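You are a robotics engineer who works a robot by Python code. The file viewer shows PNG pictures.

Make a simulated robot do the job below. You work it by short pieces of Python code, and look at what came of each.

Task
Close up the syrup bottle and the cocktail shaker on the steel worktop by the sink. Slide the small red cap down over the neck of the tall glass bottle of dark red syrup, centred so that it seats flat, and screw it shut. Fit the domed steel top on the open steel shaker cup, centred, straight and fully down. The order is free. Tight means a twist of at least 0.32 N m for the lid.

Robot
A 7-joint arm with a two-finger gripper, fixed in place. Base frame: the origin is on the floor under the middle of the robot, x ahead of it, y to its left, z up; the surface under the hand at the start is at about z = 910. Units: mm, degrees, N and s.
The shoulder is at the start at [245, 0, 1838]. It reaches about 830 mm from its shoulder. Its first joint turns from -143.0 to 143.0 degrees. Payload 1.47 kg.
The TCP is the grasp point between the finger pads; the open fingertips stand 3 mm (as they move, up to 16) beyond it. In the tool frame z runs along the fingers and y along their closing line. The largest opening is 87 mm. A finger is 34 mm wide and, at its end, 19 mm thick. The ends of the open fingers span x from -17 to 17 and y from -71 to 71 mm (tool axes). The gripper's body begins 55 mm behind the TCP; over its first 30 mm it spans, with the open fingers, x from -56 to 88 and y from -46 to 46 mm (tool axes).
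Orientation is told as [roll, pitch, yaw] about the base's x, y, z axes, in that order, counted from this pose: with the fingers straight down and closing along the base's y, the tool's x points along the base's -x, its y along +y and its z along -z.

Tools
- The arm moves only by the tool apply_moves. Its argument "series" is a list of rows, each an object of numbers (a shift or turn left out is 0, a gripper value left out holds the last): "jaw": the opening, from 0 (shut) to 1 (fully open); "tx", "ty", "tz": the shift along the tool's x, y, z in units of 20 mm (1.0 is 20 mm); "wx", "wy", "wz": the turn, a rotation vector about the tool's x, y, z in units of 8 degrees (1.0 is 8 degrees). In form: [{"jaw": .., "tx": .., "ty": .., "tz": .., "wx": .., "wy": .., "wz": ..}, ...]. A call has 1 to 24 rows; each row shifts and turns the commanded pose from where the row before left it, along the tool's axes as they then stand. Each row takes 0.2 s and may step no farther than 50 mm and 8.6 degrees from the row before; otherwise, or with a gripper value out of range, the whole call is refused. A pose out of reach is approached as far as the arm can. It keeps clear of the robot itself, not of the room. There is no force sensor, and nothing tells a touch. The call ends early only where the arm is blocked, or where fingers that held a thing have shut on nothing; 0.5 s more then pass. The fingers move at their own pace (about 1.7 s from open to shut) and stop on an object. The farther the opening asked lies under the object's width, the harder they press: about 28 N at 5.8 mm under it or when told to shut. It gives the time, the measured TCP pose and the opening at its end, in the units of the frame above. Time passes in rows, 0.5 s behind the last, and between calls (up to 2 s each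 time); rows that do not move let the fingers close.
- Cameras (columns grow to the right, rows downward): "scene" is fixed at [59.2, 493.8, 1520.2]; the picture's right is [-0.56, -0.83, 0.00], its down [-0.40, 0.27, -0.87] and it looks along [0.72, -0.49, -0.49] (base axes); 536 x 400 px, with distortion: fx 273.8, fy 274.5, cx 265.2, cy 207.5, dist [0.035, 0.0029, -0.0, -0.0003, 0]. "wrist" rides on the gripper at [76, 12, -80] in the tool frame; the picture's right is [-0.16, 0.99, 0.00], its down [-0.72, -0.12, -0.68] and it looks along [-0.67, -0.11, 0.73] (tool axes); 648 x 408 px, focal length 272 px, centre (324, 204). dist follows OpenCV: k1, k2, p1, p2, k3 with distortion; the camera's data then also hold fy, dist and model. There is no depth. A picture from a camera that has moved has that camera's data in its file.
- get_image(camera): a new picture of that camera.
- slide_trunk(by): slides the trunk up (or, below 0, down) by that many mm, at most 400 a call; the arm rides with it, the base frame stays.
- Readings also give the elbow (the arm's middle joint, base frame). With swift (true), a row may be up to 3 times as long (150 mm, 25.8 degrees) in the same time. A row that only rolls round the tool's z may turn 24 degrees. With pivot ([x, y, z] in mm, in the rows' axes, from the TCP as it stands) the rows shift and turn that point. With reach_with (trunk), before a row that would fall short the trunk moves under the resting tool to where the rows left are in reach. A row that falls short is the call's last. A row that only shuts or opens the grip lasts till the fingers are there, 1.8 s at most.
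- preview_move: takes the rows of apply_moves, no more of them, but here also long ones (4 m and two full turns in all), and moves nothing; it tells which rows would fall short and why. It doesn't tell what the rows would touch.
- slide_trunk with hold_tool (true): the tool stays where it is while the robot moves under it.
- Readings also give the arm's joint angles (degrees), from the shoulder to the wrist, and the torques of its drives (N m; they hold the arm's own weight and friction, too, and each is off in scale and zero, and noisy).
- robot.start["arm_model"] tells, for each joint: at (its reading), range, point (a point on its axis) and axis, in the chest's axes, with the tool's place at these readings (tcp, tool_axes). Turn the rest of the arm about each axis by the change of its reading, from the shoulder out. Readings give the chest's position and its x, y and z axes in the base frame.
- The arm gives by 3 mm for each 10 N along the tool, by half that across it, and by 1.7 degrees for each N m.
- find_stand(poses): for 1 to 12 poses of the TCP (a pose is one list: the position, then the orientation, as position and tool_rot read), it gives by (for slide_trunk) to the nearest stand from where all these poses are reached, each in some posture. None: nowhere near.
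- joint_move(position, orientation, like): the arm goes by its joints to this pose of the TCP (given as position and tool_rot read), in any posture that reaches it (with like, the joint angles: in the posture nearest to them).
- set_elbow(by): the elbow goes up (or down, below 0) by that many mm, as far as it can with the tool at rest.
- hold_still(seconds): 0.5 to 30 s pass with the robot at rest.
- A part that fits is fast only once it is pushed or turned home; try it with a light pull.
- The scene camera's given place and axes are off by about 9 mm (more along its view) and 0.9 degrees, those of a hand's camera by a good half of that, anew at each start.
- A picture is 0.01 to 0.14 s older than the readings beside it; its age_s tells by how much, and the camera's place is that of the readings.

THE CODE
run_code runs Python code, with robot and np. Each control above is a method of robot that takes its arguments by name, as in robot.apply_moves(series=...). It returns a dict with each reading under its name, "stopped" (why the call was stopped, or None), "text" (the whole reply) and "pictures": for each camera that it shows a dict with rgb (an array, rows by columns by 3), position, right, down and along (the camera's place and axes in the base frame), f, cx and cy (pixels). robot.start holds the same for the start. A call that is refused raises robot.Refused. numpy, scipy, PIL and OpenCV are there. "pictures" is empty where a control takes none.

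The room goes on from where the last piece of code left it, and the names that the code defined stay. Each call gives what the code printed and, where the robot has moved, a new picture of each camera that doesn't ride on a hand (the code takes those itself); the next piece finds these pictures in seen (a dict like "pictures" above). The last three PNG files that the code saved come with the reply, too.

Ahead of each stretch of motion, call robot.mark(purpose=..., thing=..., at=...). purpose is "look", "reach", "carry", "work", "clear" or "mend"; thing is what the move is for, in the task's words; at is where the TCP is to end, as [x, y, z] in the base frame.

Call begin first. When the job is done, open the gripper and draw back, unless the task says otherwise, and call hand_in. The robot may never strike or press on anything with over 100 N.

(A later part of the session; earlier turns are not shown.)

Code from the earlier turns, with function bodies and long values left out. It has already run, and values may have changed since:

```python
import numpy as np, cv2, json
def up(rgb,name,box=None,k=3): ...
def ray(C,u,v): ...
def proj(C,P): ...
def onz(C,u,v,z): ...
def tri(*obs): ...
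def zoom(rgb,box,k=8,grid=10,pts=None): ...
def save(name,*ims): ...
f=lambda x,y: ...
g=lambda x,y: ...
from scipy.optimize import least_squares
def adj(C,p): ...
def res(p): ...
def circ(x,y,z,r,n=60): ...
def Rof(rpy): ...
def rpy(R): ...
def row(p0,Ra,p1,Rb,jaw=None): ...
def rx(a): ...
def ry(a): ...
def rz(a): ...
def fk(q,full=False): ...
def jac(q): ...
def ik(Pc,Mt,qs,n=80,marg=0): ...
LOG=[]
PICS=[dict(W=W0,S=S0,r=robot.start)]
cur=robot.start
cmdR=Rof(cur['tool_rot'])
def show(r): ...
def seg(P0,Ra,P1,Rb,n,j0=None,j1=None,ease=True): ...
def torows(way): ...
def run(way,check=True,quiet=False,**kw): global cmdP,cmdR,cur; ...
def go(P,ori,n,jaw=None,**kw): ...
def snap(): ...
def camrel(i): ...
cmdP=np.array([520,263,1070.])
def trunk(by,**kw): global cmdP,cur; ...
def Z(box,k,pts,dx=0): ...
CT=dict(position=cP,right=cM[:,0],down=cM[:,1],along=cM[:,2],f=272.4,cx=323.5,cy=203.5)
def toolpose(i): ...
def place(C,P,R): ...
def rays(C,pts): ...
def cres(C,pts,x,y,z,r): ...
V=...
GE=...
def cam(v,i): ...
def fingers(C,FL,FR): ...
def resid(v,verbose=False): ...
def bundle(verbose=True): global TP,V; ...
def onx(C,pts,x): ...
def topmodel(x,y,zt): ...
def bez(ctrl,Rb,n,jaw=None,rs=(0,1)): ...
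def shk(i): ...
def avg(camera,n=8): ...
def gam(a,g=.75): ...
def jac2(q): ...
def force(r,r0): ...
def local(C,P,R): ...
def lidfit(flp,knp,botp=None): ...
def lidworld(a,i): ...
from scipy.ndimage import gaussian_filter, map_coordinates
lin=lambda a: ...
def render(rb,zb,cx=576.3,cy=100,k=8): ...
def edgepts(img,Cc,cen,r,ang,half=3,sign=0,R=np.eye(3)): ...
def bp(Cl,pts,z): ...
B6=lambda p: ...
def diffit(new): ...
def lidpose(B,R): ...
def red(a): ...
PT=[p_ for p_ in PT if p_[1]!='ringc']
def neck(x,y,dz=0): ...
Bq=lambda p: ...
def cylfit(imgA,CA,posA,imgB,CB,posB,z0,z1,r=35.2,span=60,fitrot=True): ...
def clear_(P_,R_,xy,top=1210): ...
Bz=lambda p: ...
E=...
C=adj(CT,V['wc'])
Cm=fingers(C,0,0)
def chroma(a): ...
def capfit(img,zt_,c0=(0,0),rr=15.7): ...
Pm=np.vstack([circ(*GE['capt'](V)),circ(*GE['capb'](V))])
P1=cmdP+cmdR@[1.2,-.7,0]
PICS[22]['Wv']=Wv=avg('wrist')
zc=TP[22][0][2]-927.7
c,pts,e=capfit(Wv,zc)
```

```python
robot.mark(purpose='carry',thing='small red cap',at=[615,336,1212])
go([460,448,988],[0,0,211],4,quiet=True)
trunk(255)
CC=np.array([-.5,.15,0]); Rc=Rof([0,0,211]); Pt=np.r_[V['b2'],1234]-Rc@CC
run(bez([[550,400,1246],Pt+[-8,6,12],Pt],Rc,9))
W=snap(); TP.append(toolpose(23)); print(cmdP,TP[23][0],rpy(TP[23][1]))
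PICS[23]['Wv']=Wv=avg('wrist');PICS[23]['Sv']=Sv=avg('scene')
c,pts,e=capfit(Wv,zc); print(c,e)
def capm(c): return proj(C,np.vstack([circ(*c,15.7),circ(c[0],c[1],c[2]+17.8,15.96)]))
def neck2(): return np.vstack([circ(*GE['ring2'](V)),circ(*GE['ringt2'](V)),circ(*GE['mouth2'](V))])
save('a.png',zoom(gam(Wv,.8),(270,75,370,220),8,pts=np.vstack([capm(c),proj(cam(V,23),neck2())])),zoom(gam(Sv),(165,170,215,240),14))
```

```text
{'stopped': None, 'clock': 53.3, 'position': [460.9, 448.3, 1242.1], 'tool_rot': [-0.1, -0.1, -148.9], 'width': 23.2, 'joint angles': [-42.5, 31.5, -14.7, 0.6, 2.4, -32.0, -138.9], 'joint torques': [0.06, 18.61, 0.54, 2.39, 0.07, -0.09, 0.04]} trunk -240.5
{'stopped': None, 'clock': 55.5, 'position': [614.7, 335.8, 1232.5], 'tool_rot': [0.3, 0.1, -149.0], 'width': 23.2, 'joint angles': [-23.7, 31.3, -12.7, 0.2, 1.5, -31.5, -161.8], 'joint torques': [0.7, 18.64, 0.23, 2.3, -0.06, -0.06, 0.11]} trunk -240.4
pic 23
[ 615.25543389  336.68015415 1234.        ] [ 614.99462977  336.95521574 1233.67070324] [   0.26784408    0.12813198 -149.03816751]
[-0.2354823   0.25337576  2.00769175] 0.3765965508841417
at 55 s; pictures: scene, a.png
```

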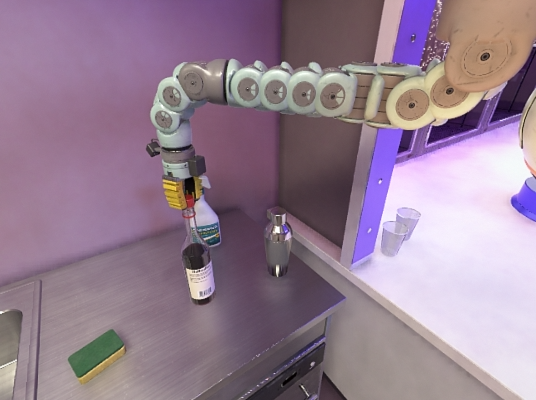

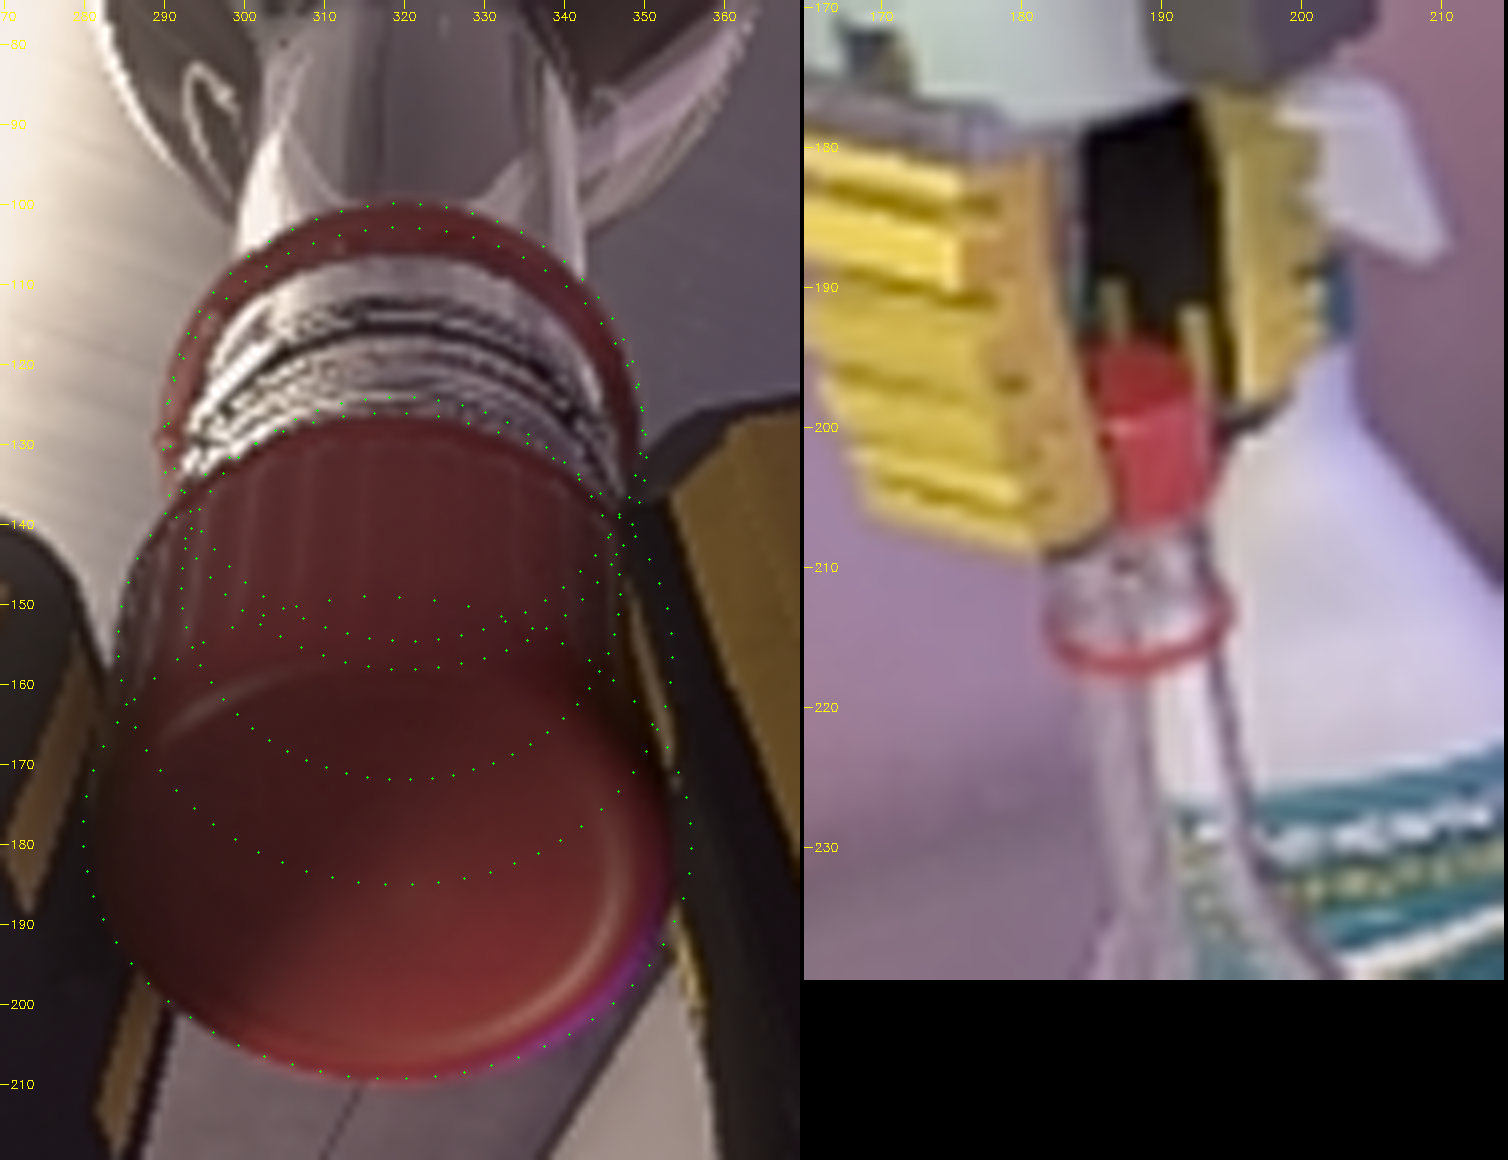

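```python
r23=cur
def st(): print('cmd',cmdP.round(1),round(rpy(cmdR)[2],1),'pos',cur['position'],cur['tool_rot'],'w',cur['width'],'j7',cur['joint angles'][6],'tq',cur['joint torques'])
run(seg(cmdP,cmdR,[cmdP[0],cmdP[1],1222],cmdR,3),quiet=True); st()
if cur['joint torques'][1]>14.5:
    run(seg(cmdP,cmdR,[cmdP[0],cmdP[1],1212],cmdR,3),quiet=True); st()
def look(box=(270,75,370,220)):
    global Wv,Sv,c
    snap(); i=len(PICS)-1; TP.append(toolpose(i)); print(TP[i][0].round(1),rpy(TP[i][1]).round(1))
    PICS[i]['Wv']=Wv=avg('wrist',4);PICS[i]['Sv']=Sv=avg('scene',4)
    c,pts,e=capfit(Wv,zc); print('cap',c.round(2),round(e,2))
    save('a.png',zoom(gam(Wv,.8),box,7,pts=np.vstack([capm([-.25,.25,zc]),proj(cam(V,i),circ(*GE['ring2'](V)))])),zoom(gam(Sv),(155,170,235,310),7))
look()
```

```text
cmd [ 615.3  336.7 1222. ] -149.0 pos [614.5, 336.4, 1220.7] [0.3, 0.1, -149.0] w 23.2 j7 -162.5 tq [0.38, 19.97, -0.08, 2.47, -0.05, 0.02, 0.06]
cmd [ 615.3  336.7 1212. ] -149.0 pos [617.0, 337.2, 1213.5] [0.0, 0.1, -148.9] w 23.2 j7 -163.2 tq [0.69, 9.4, -0.15, -1.01, -0.11, 0.48, 0.08]
pic 24
[ 617.2  337.3 1213.8] [  -0.     0.1 -149. ]
cap [-0.21 -0.06  2.01] 0.39
at 57 s; pictures: scene, a.png
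```

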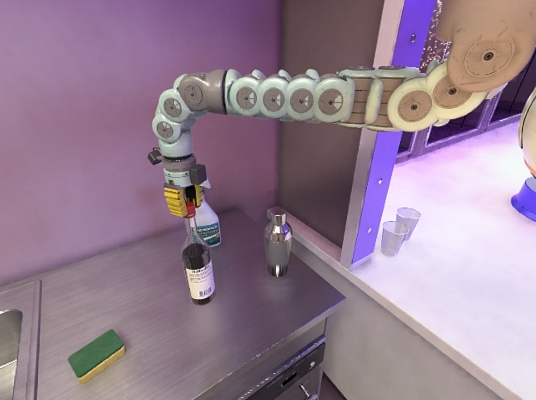

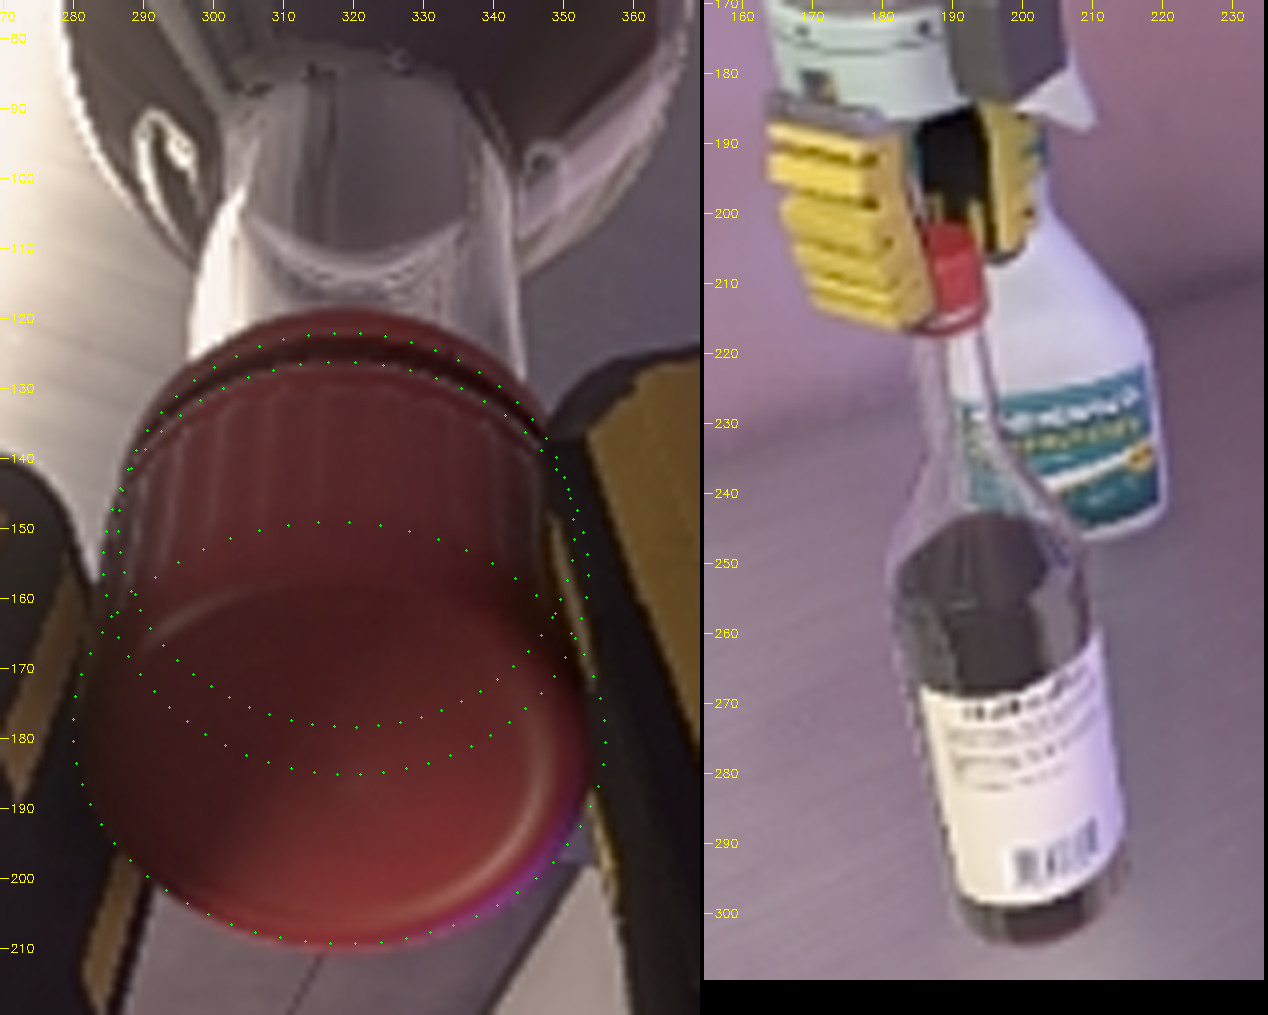

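```python
robot.mark(purpose='work',thing='small red cap',at=[615,336,1210])
yaw=211.; turned=0.
def rolls(P,deg,step=20):
    global yaw,turned
    n=int(np.ceil(abs(deg)/step)); w_=[(np.array(P,float),Rof([0,0,yaw-deg*(i+1)/n]),None) for i in range(n)]; yaw-=deg; turned+=deg; return w_
P1=np.array([614.0,335.8,1211.]); way=rolls(P1,6)+rolls(P1,174)
run(way,quiet=True); st(); look()
def spin():
    CA=cam(V,'S'); pos=V['b2']; r=35.2
    a0=np.arctan2(CA['position'][1]-pos[1],CA['position'][0]-pos[0]); tt,zz=np.meshgrid(a0+np.radians(np.linspace(-55,55,50)),np.linspace(915,1050,90)); tt=tt.ravel();zz=zz.ravel()
    def smp(img,P): uv=proj(CA,P); return map_coordinates(img,[uv[:,1],uv[:,0]],order=1)
    A=gaussian_filter(PICS[19]['Sv'].mean(2),.6);B=gaussian_filter(Sv.mean(2),.6)
    a=smp(A,np.c_[pos[0]+r*np.cos(tt),pos[1]+r*np.sin(tt),zz])
    sc=[(np.corrcoef(a,smp(B,np.c_[pos[0]+r*np.cos(tt+np.radians(d)),pos[1]+r*np.sin(tt+np.radians(d)),zz]))[0,1],d) for d in np.arange(-40,20,.5)]
    print('bottle spin',max(sc))
spin()
```

```text
cmd [ 614.   335.8 1211. ] 31.0 pos [614.8, 336.5, 1211.3] [-0.2, -0.1, 30.7] w 23.2 j7 6.1 tq [0.19, 12.29, 0.04, 1.61, 0.06, 0.82, 0.12]
pic 25
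[ 615.6  336.4 1212.2] [-0.1 -0.2 30.7]
cap [-0.06  0.05  2.01] 0.24
bottle spin (np.float64(0.9931642402018763), np.float64(-1.0))
at 60 s; pictures: scene, a.png
```

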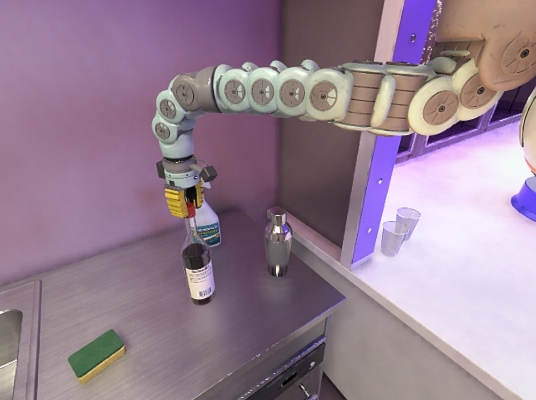

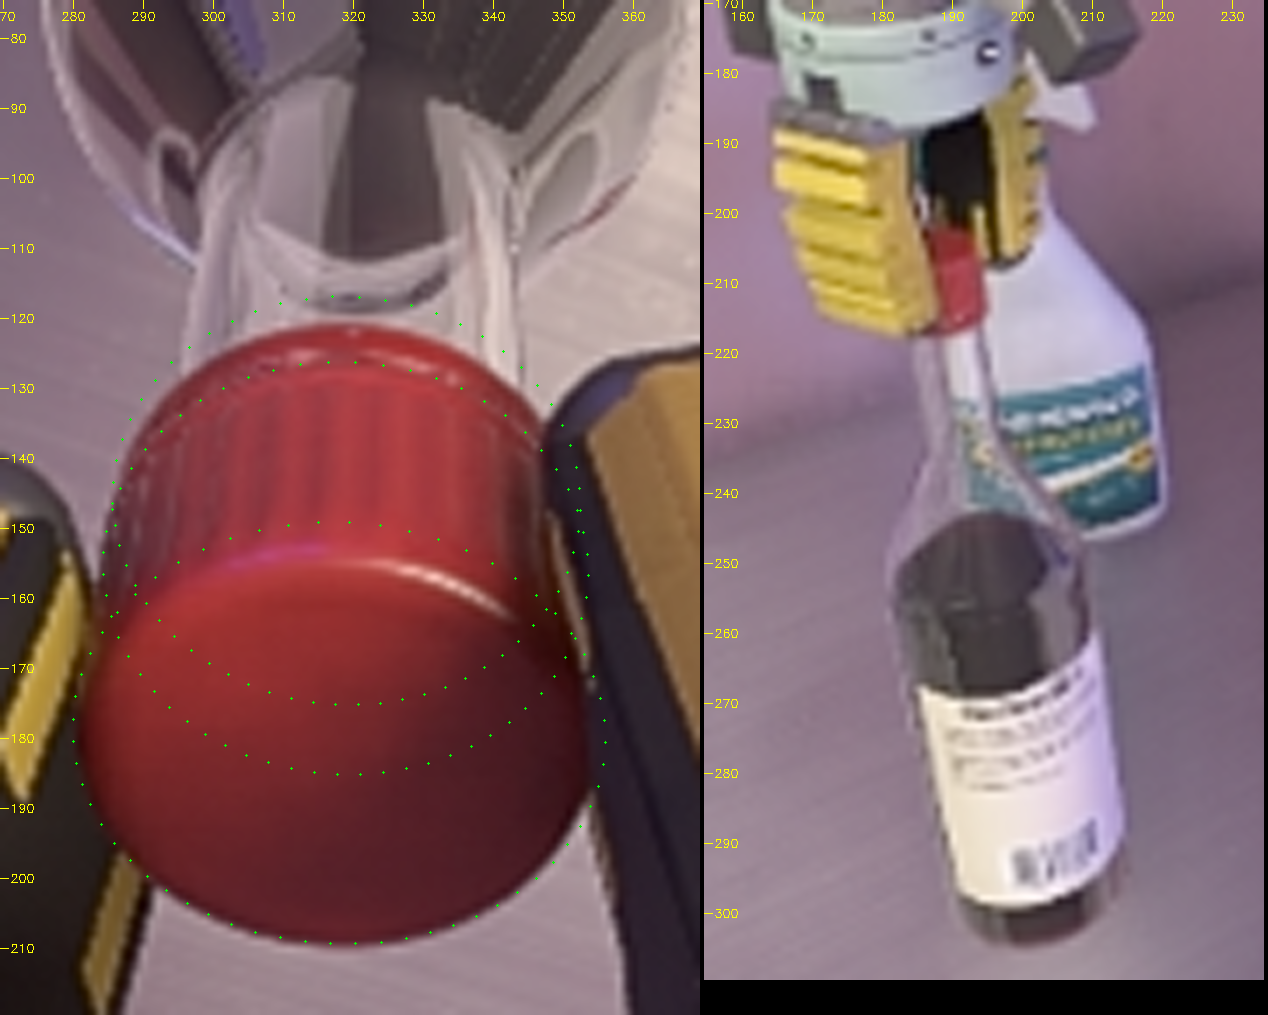

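```python
P1=np.array([613.2,335.2,1207.5]); run(rolls(P1,7)+rolls(P1,68),quiet=True); st()
while cur['joint torques'][6]<.2 and cur['joint angles'][6]<150 and not cur['stopped']:
    run(rolls(P1,15),quiet=True); st()
    Sv=avg('scene',1); spin()
    if turned>=315: break
print(turned); look(); spin()
```

```text
cmd [ 613.2  335.2 1207.5] -44.0 pos [614.8, 335.9, 1210.8] [0.3, -0.2, -43.8] w 23.7 j7 79.5 tq [-0.13, 4.23, 0.25, -3.04, 0.1, -0.04, 0.25]
255.0
pic 26
[ 615.6  335.4 1210.8] [  0.4  -0.2 -43.8]
cap [-0.5  -0.04  2.01] 0.24
bottle spin (np.float64(0.9724538436166762), np.float64(-5.5))
at 61 s; pictures: scene, a.png
```

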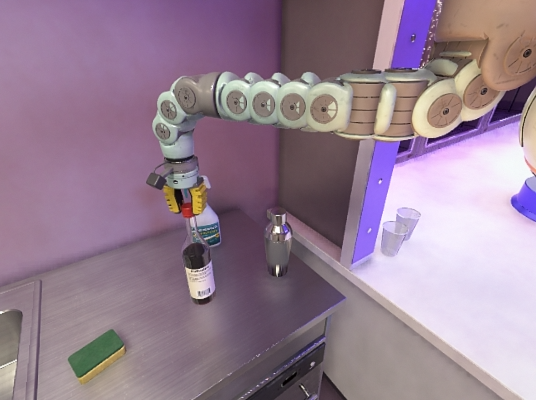

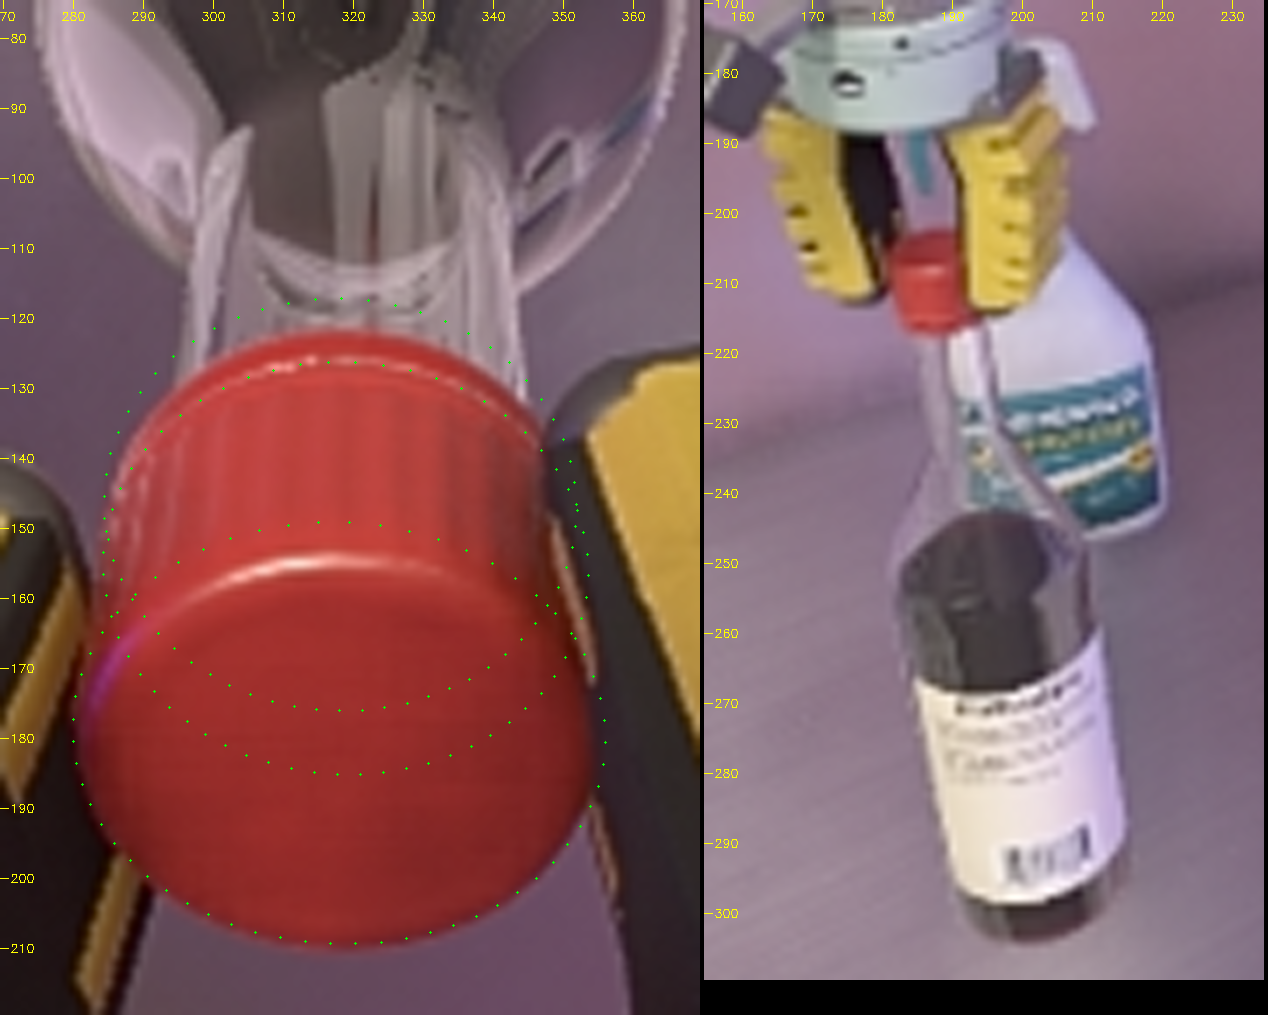

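```python
P1=np.array([611.9,334.7,1202.5]); run(seg(cmdP,cmdR,P1,cmdR,2,ease=False),quiet=True); st()
look(); spin()
def ribs(img,zt_=None,cc=None):
    cc=c if cc is None else cc; t=np.radians(np.arange(-55,55,.25)); out=0
    for dz in (7,9,11,13): 
        uv=proj(C,np.c_[cc[0]+15.96*np.cos(t),cc[1]+15.96*np.sin(t),0*t+zc+dz]); out=out+map_coordinates(img[...,1],[uv[:,1],uv[:,0]],order=3)
    out=out-gaussian_filter(out,25); out*=np.hanning(len(t))
    sp=[abs((out*np.exp(-1j*k*t)).sum()) for k in range(20,70)]
    return out,t,20+int(np.argmax(sp))
for i in (24,25,26,27):
    o_,t,k=ribs(PICS[i]['Wv']); print(i,k,[round(np.degrees(np.angle((o_*np.exp(-1j*kk*t)).sum()))/kk,1) for kk in (k,)])
```

```text
cmd [ 611.9  334.7 1202.5] -44.0 pos [616.6, 336.4, 1211.0] [0.6, -0.2, -44.2] w 26.1 j7 79.8 tq [0.17, -13.2, -0.2, -9.94, 0.24, 0.08, 0.23]
pic 27
[ 616.2  336.3 1210.7] [  0.7  -0.2 -44.2]
cap [-1.02  0.02  2.01] 0.2
bottle spin (np.float64(0.9728039316684034), np.float64(-6.0))
24 32 [np.float64(-5.5)]
25 29 [np.float64(2.0)]
26 32 [np.float64(-5.6)]
27 32 [np.float64(5.1)]
at 62 s; pictures: scene, a.png
```

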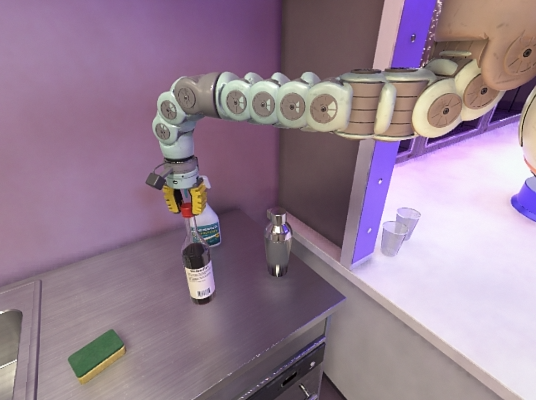

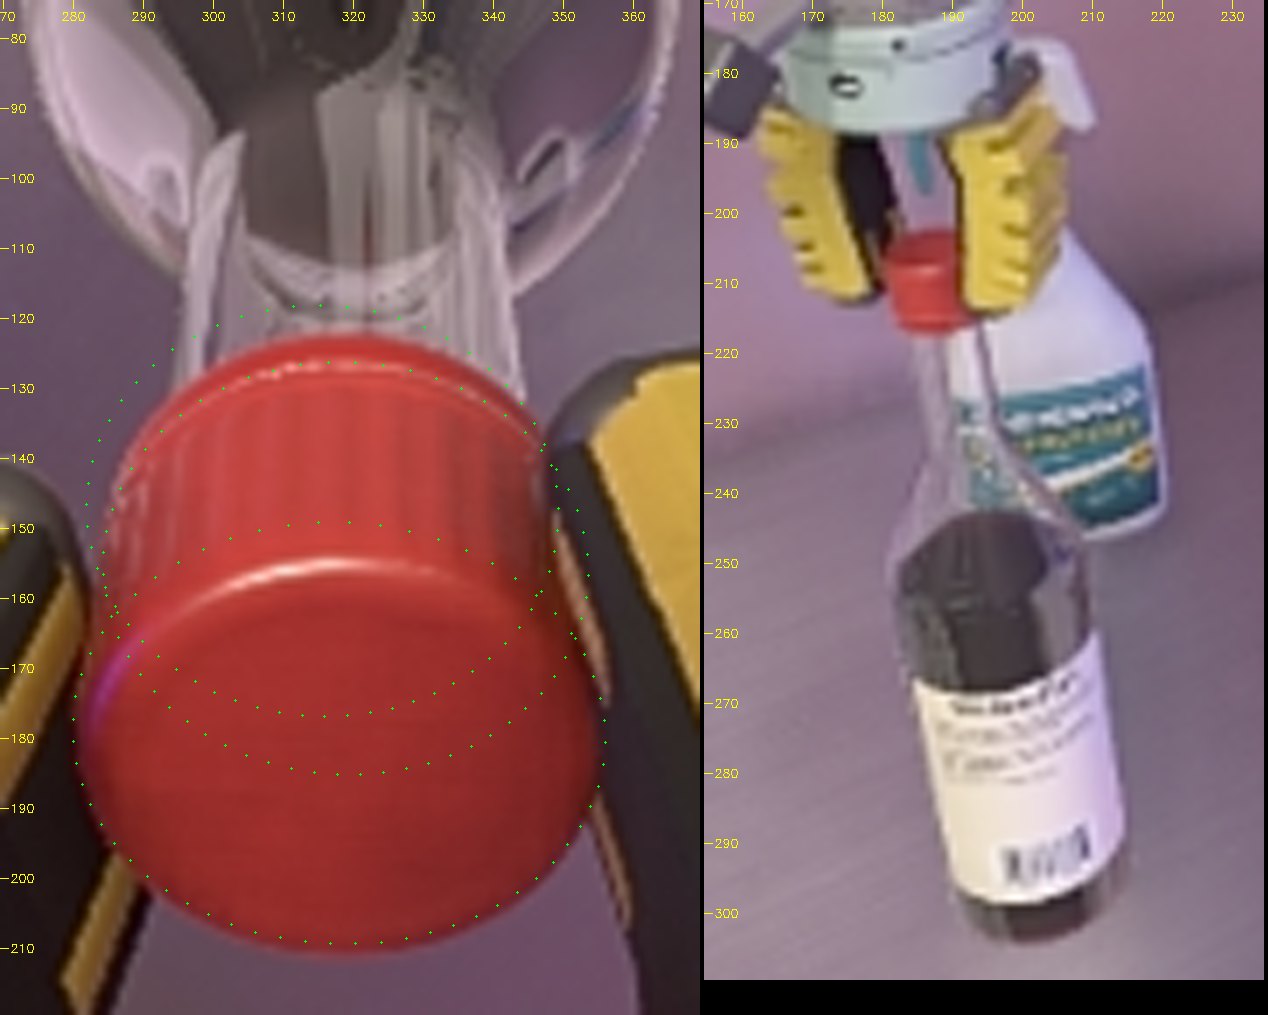

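```python
def track():
    global Wv,Sv,c
    Wv=avg('wrist',2);Sv=avg('scene',2); c,_,e=capfit(Wv,zc); o_,t,k=ribs(Wv,cc=[-.3,c[1]])
    print('   turned',turned,'cap',c.round(2),'ribs',round(np.degrees(np.angle((o_*np.exp(-32j*t)).sum()))/32%11.25,1),end=' '); spin()
track()
P1=np.array([610.9,334.4,1202.5])
for k in range(2):
    run(rolls(P1,6),quiet=True); st(); track()
    if c[0]<-3 or cur['stopped']: break
look()
```

```text
turned 255.0 cap [-1.02  0.02  2.01] ribs 4.0 bottle spin (np.float64(0.9727969526994629), np.float64(-6.0))
cmd [ 610.9  334.4 1202.5] -50.0 pos [615.1, 336.8, 1209.9] [0.7, -0.2, -49.9] w 26.1 j7 85.4 tq [0.0, -13.78, 0.61, -10.32, 0.15, -0.88, 0.19]
   turned 261.0 cap [-1.06  0.07  2.01] ribs 4.3 bottle spin (np.float64(0.9823142139591442), np.float64(-11.5))
cmd [ 610.9  334.4 1202.5] -56.0 pos [614.5, 336.7, 1210.3] [0.5, -0.1, -55.7] w 26.1 j7 90.8 tq [0.05, -9.55, -0.21, -9.07, 0.3, -1.18, 0.38]
   turned 267.0 cap [-1.02  0.07  2.01] ribs 4.4 bottle spin (np.float64(0.9722114040816421), np.float64(-12.5))
pic 28
[ 614.5  336.2 1210.5] [  0.6  -0.1 -55.7]
cap [-1.    0.08  2.01] 0.22
at 63 s; pictures: scene, a.png
```

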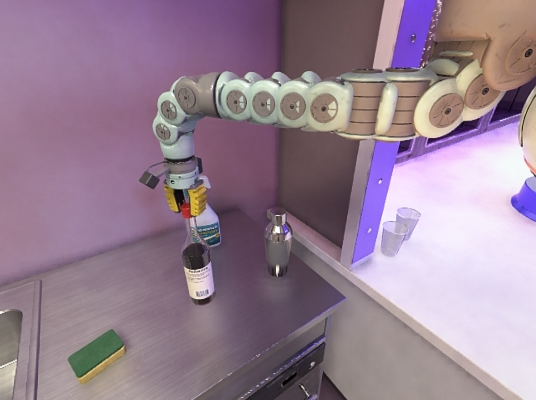

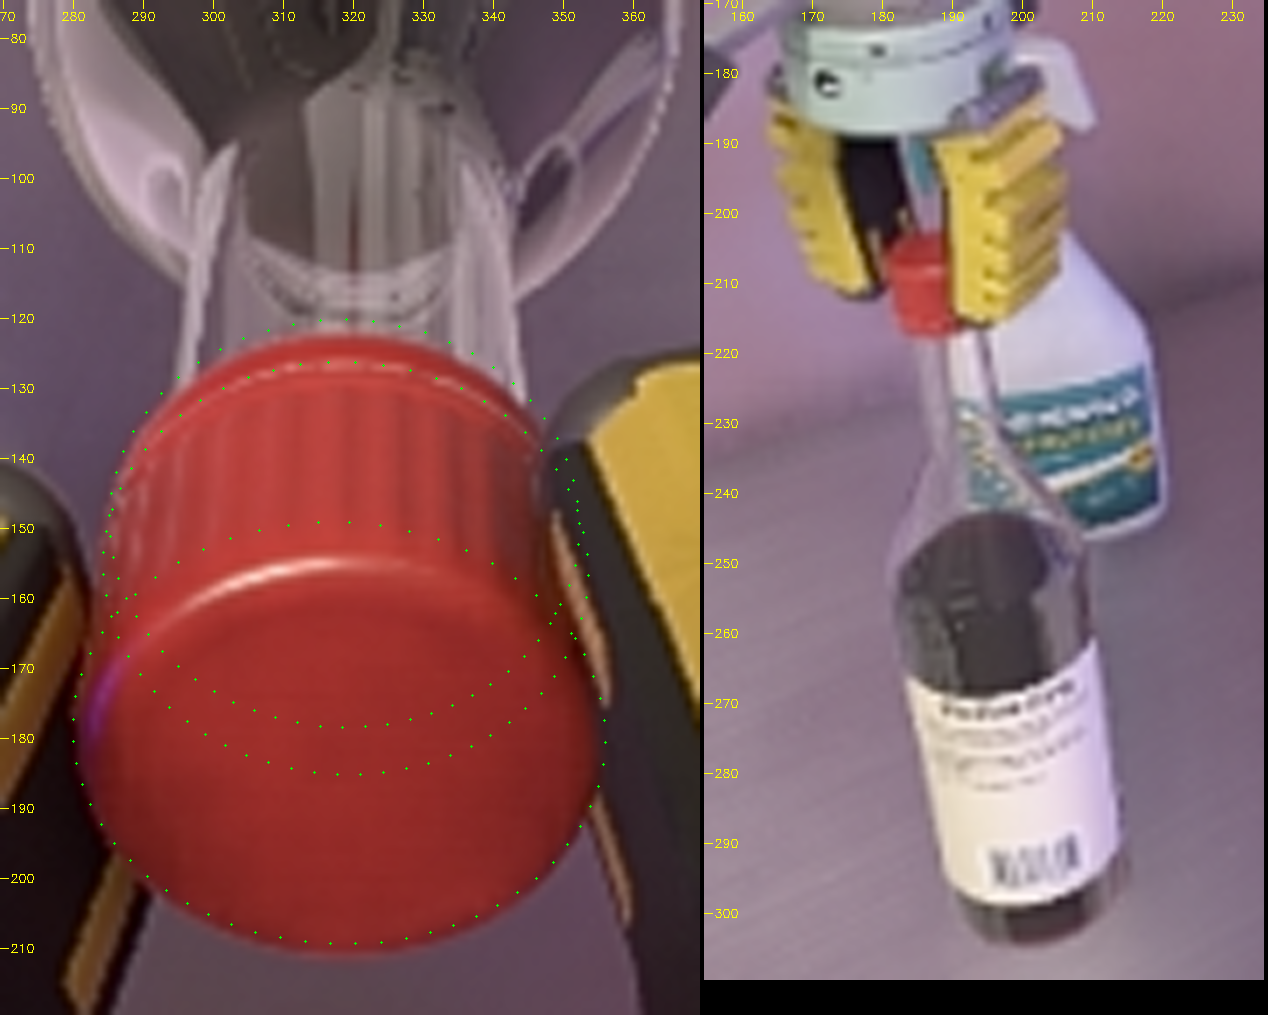

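```python
P1=np.array([609.3,333.7,1198.7]); run(seg(cmdP,cmdR,P1,cmdR,2,ease=False)+rolls(P1,6,3),quiet=True); st(); track()
look()
```

```text
cmd [ 609.3  333.7 1198.7] -62.0 pos [613.5, 336.4, 1209.0] [1.0, -0.1, -61.8] w 28.5 j7 96.6 tq [0.29, -19.11, 0.47, -13.22, 0.28, -1.24, 0.42]
   turned 273.0 cap [-1.84 -0.08  2.01] ribs 3.8 bottle spin (np.float64(0.9540612313137519), np.float64(0.0))
pic 29
[ 613.9  336.4 1209.7] [  1.   -0.  -61.8]
cap [-1.84 -0.09  2.01] 0.2
at 64 s; pictures: scene, a.png
```

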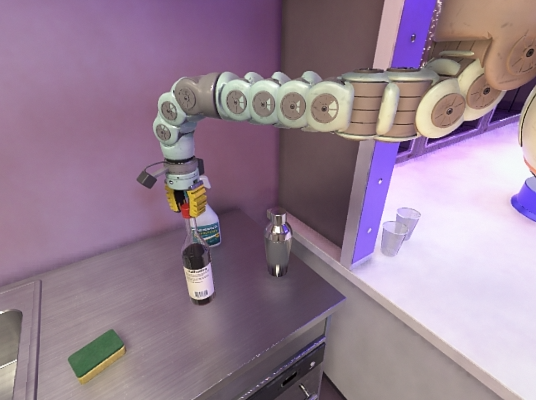

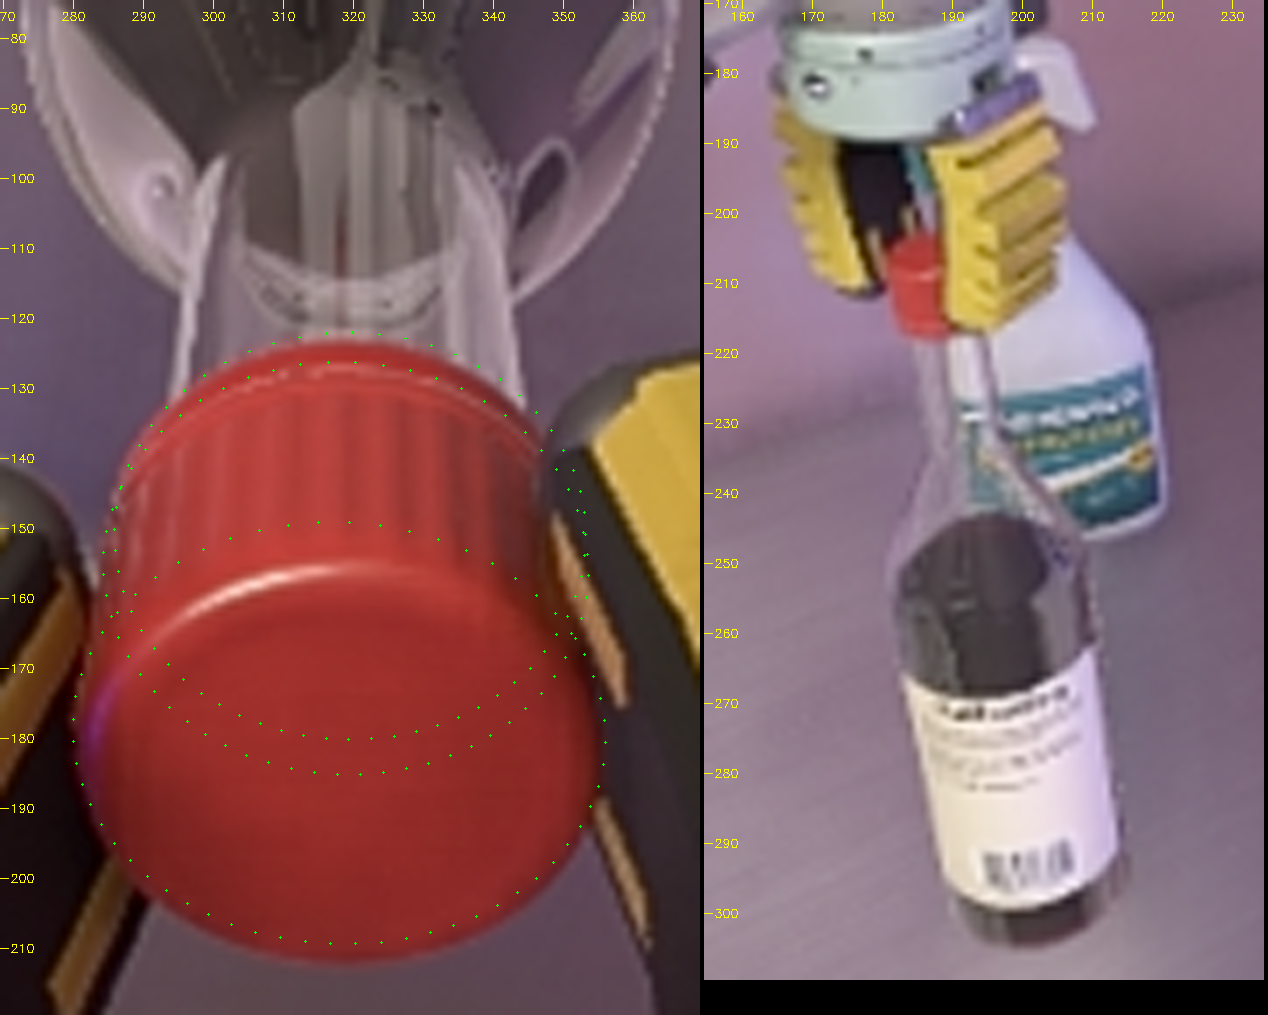

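```python
free=[r['joint torques'][6] for r in LOG if r['clock']<56 and abs(r['joint torques'][1]-15)<6]; print('zero',np.mean(free).round(3),np.std(free).round(3),len(free))
def spin2(img):
    CA=cam(V,'S'); pos=V['b2']; r=35.2
    a0=np.arctan2(CA['position'][1]-pos[1],CA['position'][0]-pos[0]); tt,zz=np.meshgrid(a0+np.radians(np.linspace(-40,65,50)),np.linspace(908,1050,100)); tt=tt.ravel();zz=zz.ravel()
    def smp(img,P): uv=proj(CA,P); return map_coordinates(img,[uv[:,1],uv[:,0]],order=3,prefilter=False)
    A=PICS[19]['Sv'].mean(2);B=img.mean(2); a=smp(A,np.c_[pos[0]+r*np.cos(tt),pos[1]+r*np.sin(tt),zz]); k=(1200-zz)/290
    def f(p):
        b=smp(B,np.c_[pos[0]+k*p[0]+r*np.cos(tt+np.radians(p[2])),pos[1]+k*p[1]+r*np.sin(tt+np.radians(p[2])),zz]); return (b-b.mean())/b.std()-(a-a.mean())/a.std()
    s=min((least_squares(f,[.1,.1,d]) for d in (-1,-8,-15,-22,-29)),key=lambda s:s.cost); return s.x.round(1),round(s.cost/len(a),4)
for i in range(23,30): print(i,PICS[i]['r']['tool_rot'][2],PICS[i]['r']['joint torques'][6],spin2(PICS[i]['Sv']))
for k in range(3):
    cur=robot.hold_still(seconds=.5); st()
```

```text
zero 0.05 0.043 20
23 -149.0 0.11 (array([ 0.1, -0. , -0.2]), np.float64(0.0046))
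24 -148.9 0.08 (array([ 0.4,  0. , -0. ]), np.float64(0.005))
25 30.7 0.12 (array([ 0. ,  0.3, -0.4]), np.float64(0.0073))
26 -43.8 0.25 (array([ 1. , -1.8, -7.9]), np.float64(0.0138))
27 -44.2 0.23 (array([ 1.3, -1.3, -7.8]), np.float64(0.0148))
28 -55.7 0.38 (array([ -0.1,  -0.5, -14.2]), np.float64(0.0276))
29 -61.8 0.42 (array([ -1.3,  -0.1, -19.5]), np.float64(0.0406))
cmd [ 609.3  333.7 1198.7] -62.0 pos [613.5, 336.4, 1208.9] [1.0, 0.0, -61.8] w 28.5 j7 96.6 tq [0.35, -18.76, 0.08, -13.06, 0.27, -1.39, 0.43]
cmd [ 609.3  333.7 1198.7] -62.0 pos [613.5, 336.4, 1208.9] [1.0, 0.0, -61.8] w 28.5 j7 96.7 tq [0.32, -18.99, 0.08, -13.05, 0.26, -1.43, 0.37]
cmd [ 609.3  333.7 1198.7] -62.0 pos [613.4, 336.4, 1208.9] [1.1, 0.0, -61.8] w 28.5 j7 96.7 tq [0.35, -18.5, 0.22, -12.89, 0.26, -1.34, 0.38]
at 66 s; pictures: scene
```

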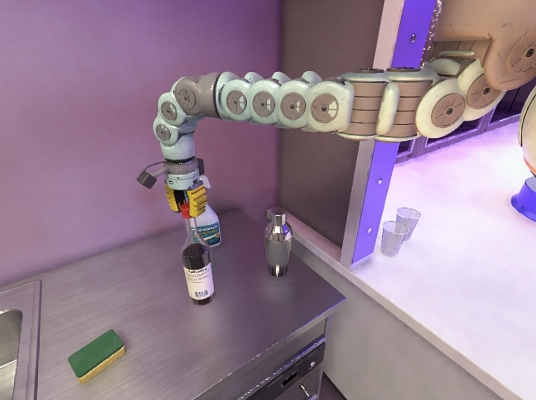

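```python
def track():
    global Wv,Sv,c
    Wv=avg('wrist',2);Sv=avg('scene',4); c,_,e=capfit(Wv,zc,c0=c[:2]); o_,t,k=ribs(Wv,cc=[-.3,c[1]])
    print('   turned',turned,'cap',c.round(2),'ribs',round(np.degrees(np.angle((o_*np.exp(-32j*t)).sum()))/32%11.25,1),spin2(Sv))
P1=np.array([608.1,332.7,1194.3]); run(seg(cmdP,cmdR,P1,cmdR,3,ease=False),quiet=True); st(); track()
if c[0]>-4.5 and not cur['stopped']:
    run(rolls(P1,4.5,1.5),quiet=True); st(); track()
look()
```

```text
cmd [ 608.1  332.7 1194.3] -62.0 pos [613.9, 337.1, 1208.1] [1.2, 0.2, -62.0] w 32.4 j7 96.5 tq [0.29, -29.79, 0.01, -16.94, 0.29, -1.26, 0.33]
   turned 273.0 cap [-3.49 -0.23  2.01] ribs 3.3 (array([ -1.3,  -0. , -19.5]), np.float64(0.0366))
cmd [ 608.1  332.7 1194.3] -66.5 pos [612.8, 337.9, 1206.6] [0.8, 0.1, -65.8] w 34.5 j7 101.0 tq [1.17, -28.22, 0.59, -16.27, 0.21, -1.73, 0.4]
   turned 277.5 cap [-4.21 -0.44  2.01] ribs 2.8 (array([ -1.6,   0.6, -21.4]), np.float64(0.0442))
pic 30
[ 613.4  337.5 1206.9] [  0.9   0.1 -65.9]
cap [-4.21 -0.4   2.01] 0.09
at 68 s; pictures: scene, a.png
```

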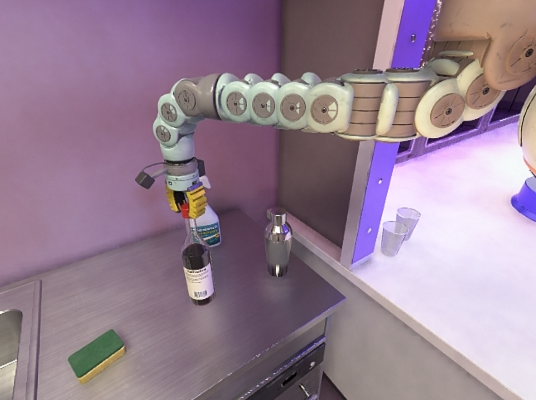

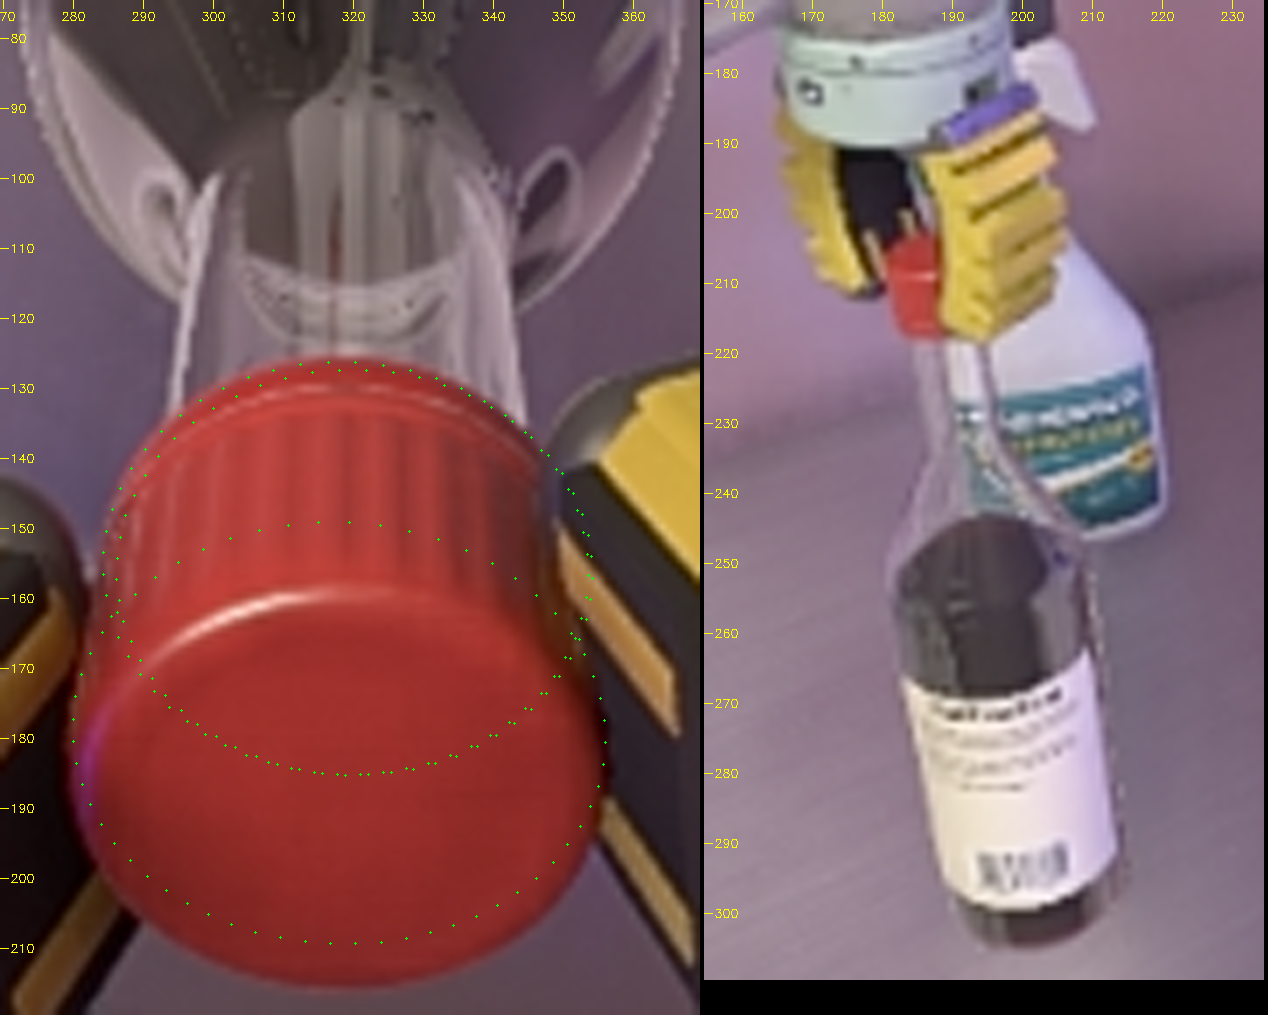

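```python
tq=[cur['joint torques']]
for k in range(4):
    cur=robot.hold_still(seconds=.5); st(); tq.append(cur['joint torques'])
print(np.mean(tq,0).round(2)); track()
def Jz(r): return jac2(r['joint angles'])
for i in (15,17,18,23,26,27,28,29,30): r=PICS[i]['r']; print(i,r['joint angles'],r['joint torques'],Jz(r)[2].round(2))
print(Jz(cur).round(2))
save('a.png',*[zoom(gam(PICS[i]['Sv']),(180,255,220,310),7) for i in (23,26,28,29,30)])
save('b.png',*[zoom(gam(PICS[i]['Wv']),(265,0,375,140),3,20) for i in (24,26,28,29,30)])
```

```text
cmd [ 608.1  332.7 1194.3] -66.5 pos [612.9, 337.9, 1206.6] [0.8, 0.1, -65.8] w 34.5 j7 101.1 tq [1.24, -28.65, 0.83, -16.2, -0.05, -1.57, 0.41]
cmd [ 608.1  332.7 1194.3] -66.5 pos [612.9, 337.9, 1206.6] [0.8, 0.2, -65.9] w 35.2 j7 101.1 tq [1.11, -28.78, 1.06, -16.22, -0.08, -1.54, 0.36]
cmd [ 608.1  332.7 1194.3] -66.5 pos [612.9, 337.9, 1206.6] [0.8, 0.2, -65.9] w 35.2 j7 101.1 tq [1.05, -27.73, 1.07, -16.16, -0.1, -1.55, 0.35]
cmd [ 608.1  332.7 1194.3] -66.5 pos [612.9, 337.9, 1206.6] [0.8, 0.2, -65.9] w 35.2 j7 101.1 tq [1.11, -27.95, 0.95, -16.14, -0.12, -1.57, 0.33]
[  1.14 -28.27   0.9  -16.2   -0.03  -1.59   0.37]
   turned 277.5 cap [-4.29 -0.45  2.01] ribs 2.7 (array([ -1.5,   0.7, -21.8]), np.float64(0.0431))
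15 [-14.0, 25.0, -19.4, 4.9, -11.8, -27.3, 8.5] [0.42, 48.21, -1.59, 13.61, -0.21, 4.02, 0.01] [ 0.    1.25 -0.12  0.87 -0.01  0.15  0.  ]
17 [-4.6, 20.1, -27.4, 10.0, -26.0, -32.5, 4.2] [0.45, 37.35, -5.23, 13.77, -0.06, 2.73, 0.05] [ 0.    1.04 -0.28  0.75 -0.    0.12  0.  ]
18 [-6.0, 20.7, -26.0, 8.8, -23.7, -31.6, 5.7] [0.19, 14.92, -2.2, 2.42, -0.04, 0.1, 0.07] [ 0.    1.05 -0.26  0.75 -0.    0.11  0.  ]
23 [-23.7, 31.3, -12.7, 0.2, 1.5, -31.5, -161.8] [0.7, 18.64, 0.23, 2.3, -0.06, -0.06, 0.11] [ 0.    1.22  0.02  0.64 -0.   -0.   -0.  ]
26 [-60.7, 30.1, 12.5, 0.3, -0.4, -30.4, 79.5] [-0.13, 4.23, 0.25, -3.04, 0.1, -0.04, 0.25] [ 0.    1.23 -0.    0.64 -0.    0.   -0.  ]
27 [-60.9, 30.1, 12.6, 0.2, -0.2, -30.2, 79.8] [0.17, -13.2, -0.2, -9.94, 0.24, 0.08, 0.23] [ 0.    1.23 -0.    0.65 -0.    0.   -0.  ]
28 [-62.5, 30.2, 13.6, 0.1, -0.3, -30.1, 90.8] [0.05, -9.55, -0.21, -9.07, 0.3, -1.18, 0.38] [ 0.    1.21 -0.    0.65 -0.    0.01  0.  ]
29 [-64.2, 30.2, 14.7, -0.1, -0.4, -29.8, 96.6] [0.29, -19.11, 0.47, -13.22, 0.28, -1.24, 0.42] [ 0.    1.19 -0.    0.65 -0.    0.01  0.  ]
30 [-63.6, 30.0, 14.2, 0.0, -0.1, -29.9, 101.0] [1.17, -28.22, 0.59, -16.27, 0.21, -1.73, 0.4] [ 0.    1.2   0.    0.64 -0.    0.   -0.  ]
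[[ 0.34  0.33  0.4   0.81 -0.14  0.45 -0.  ]
 [-0.37  0.66 -0.57  0.57  0.2   0.31  0.  ]
 [ 0.    1.2   0.    0.64  0.    0.    0.  ]
 [ 0.    2.68 -0.    2.3   0.82  1.73  0.  ]
 [ 0.   -1.35 -0.   -3.27  0.58 -2.45  0.  ]
 [-1.   -0.   -2.    0.   -0.    0.   -1.  ]]
at 70 s; pictures: scene, a.png, b.png
```

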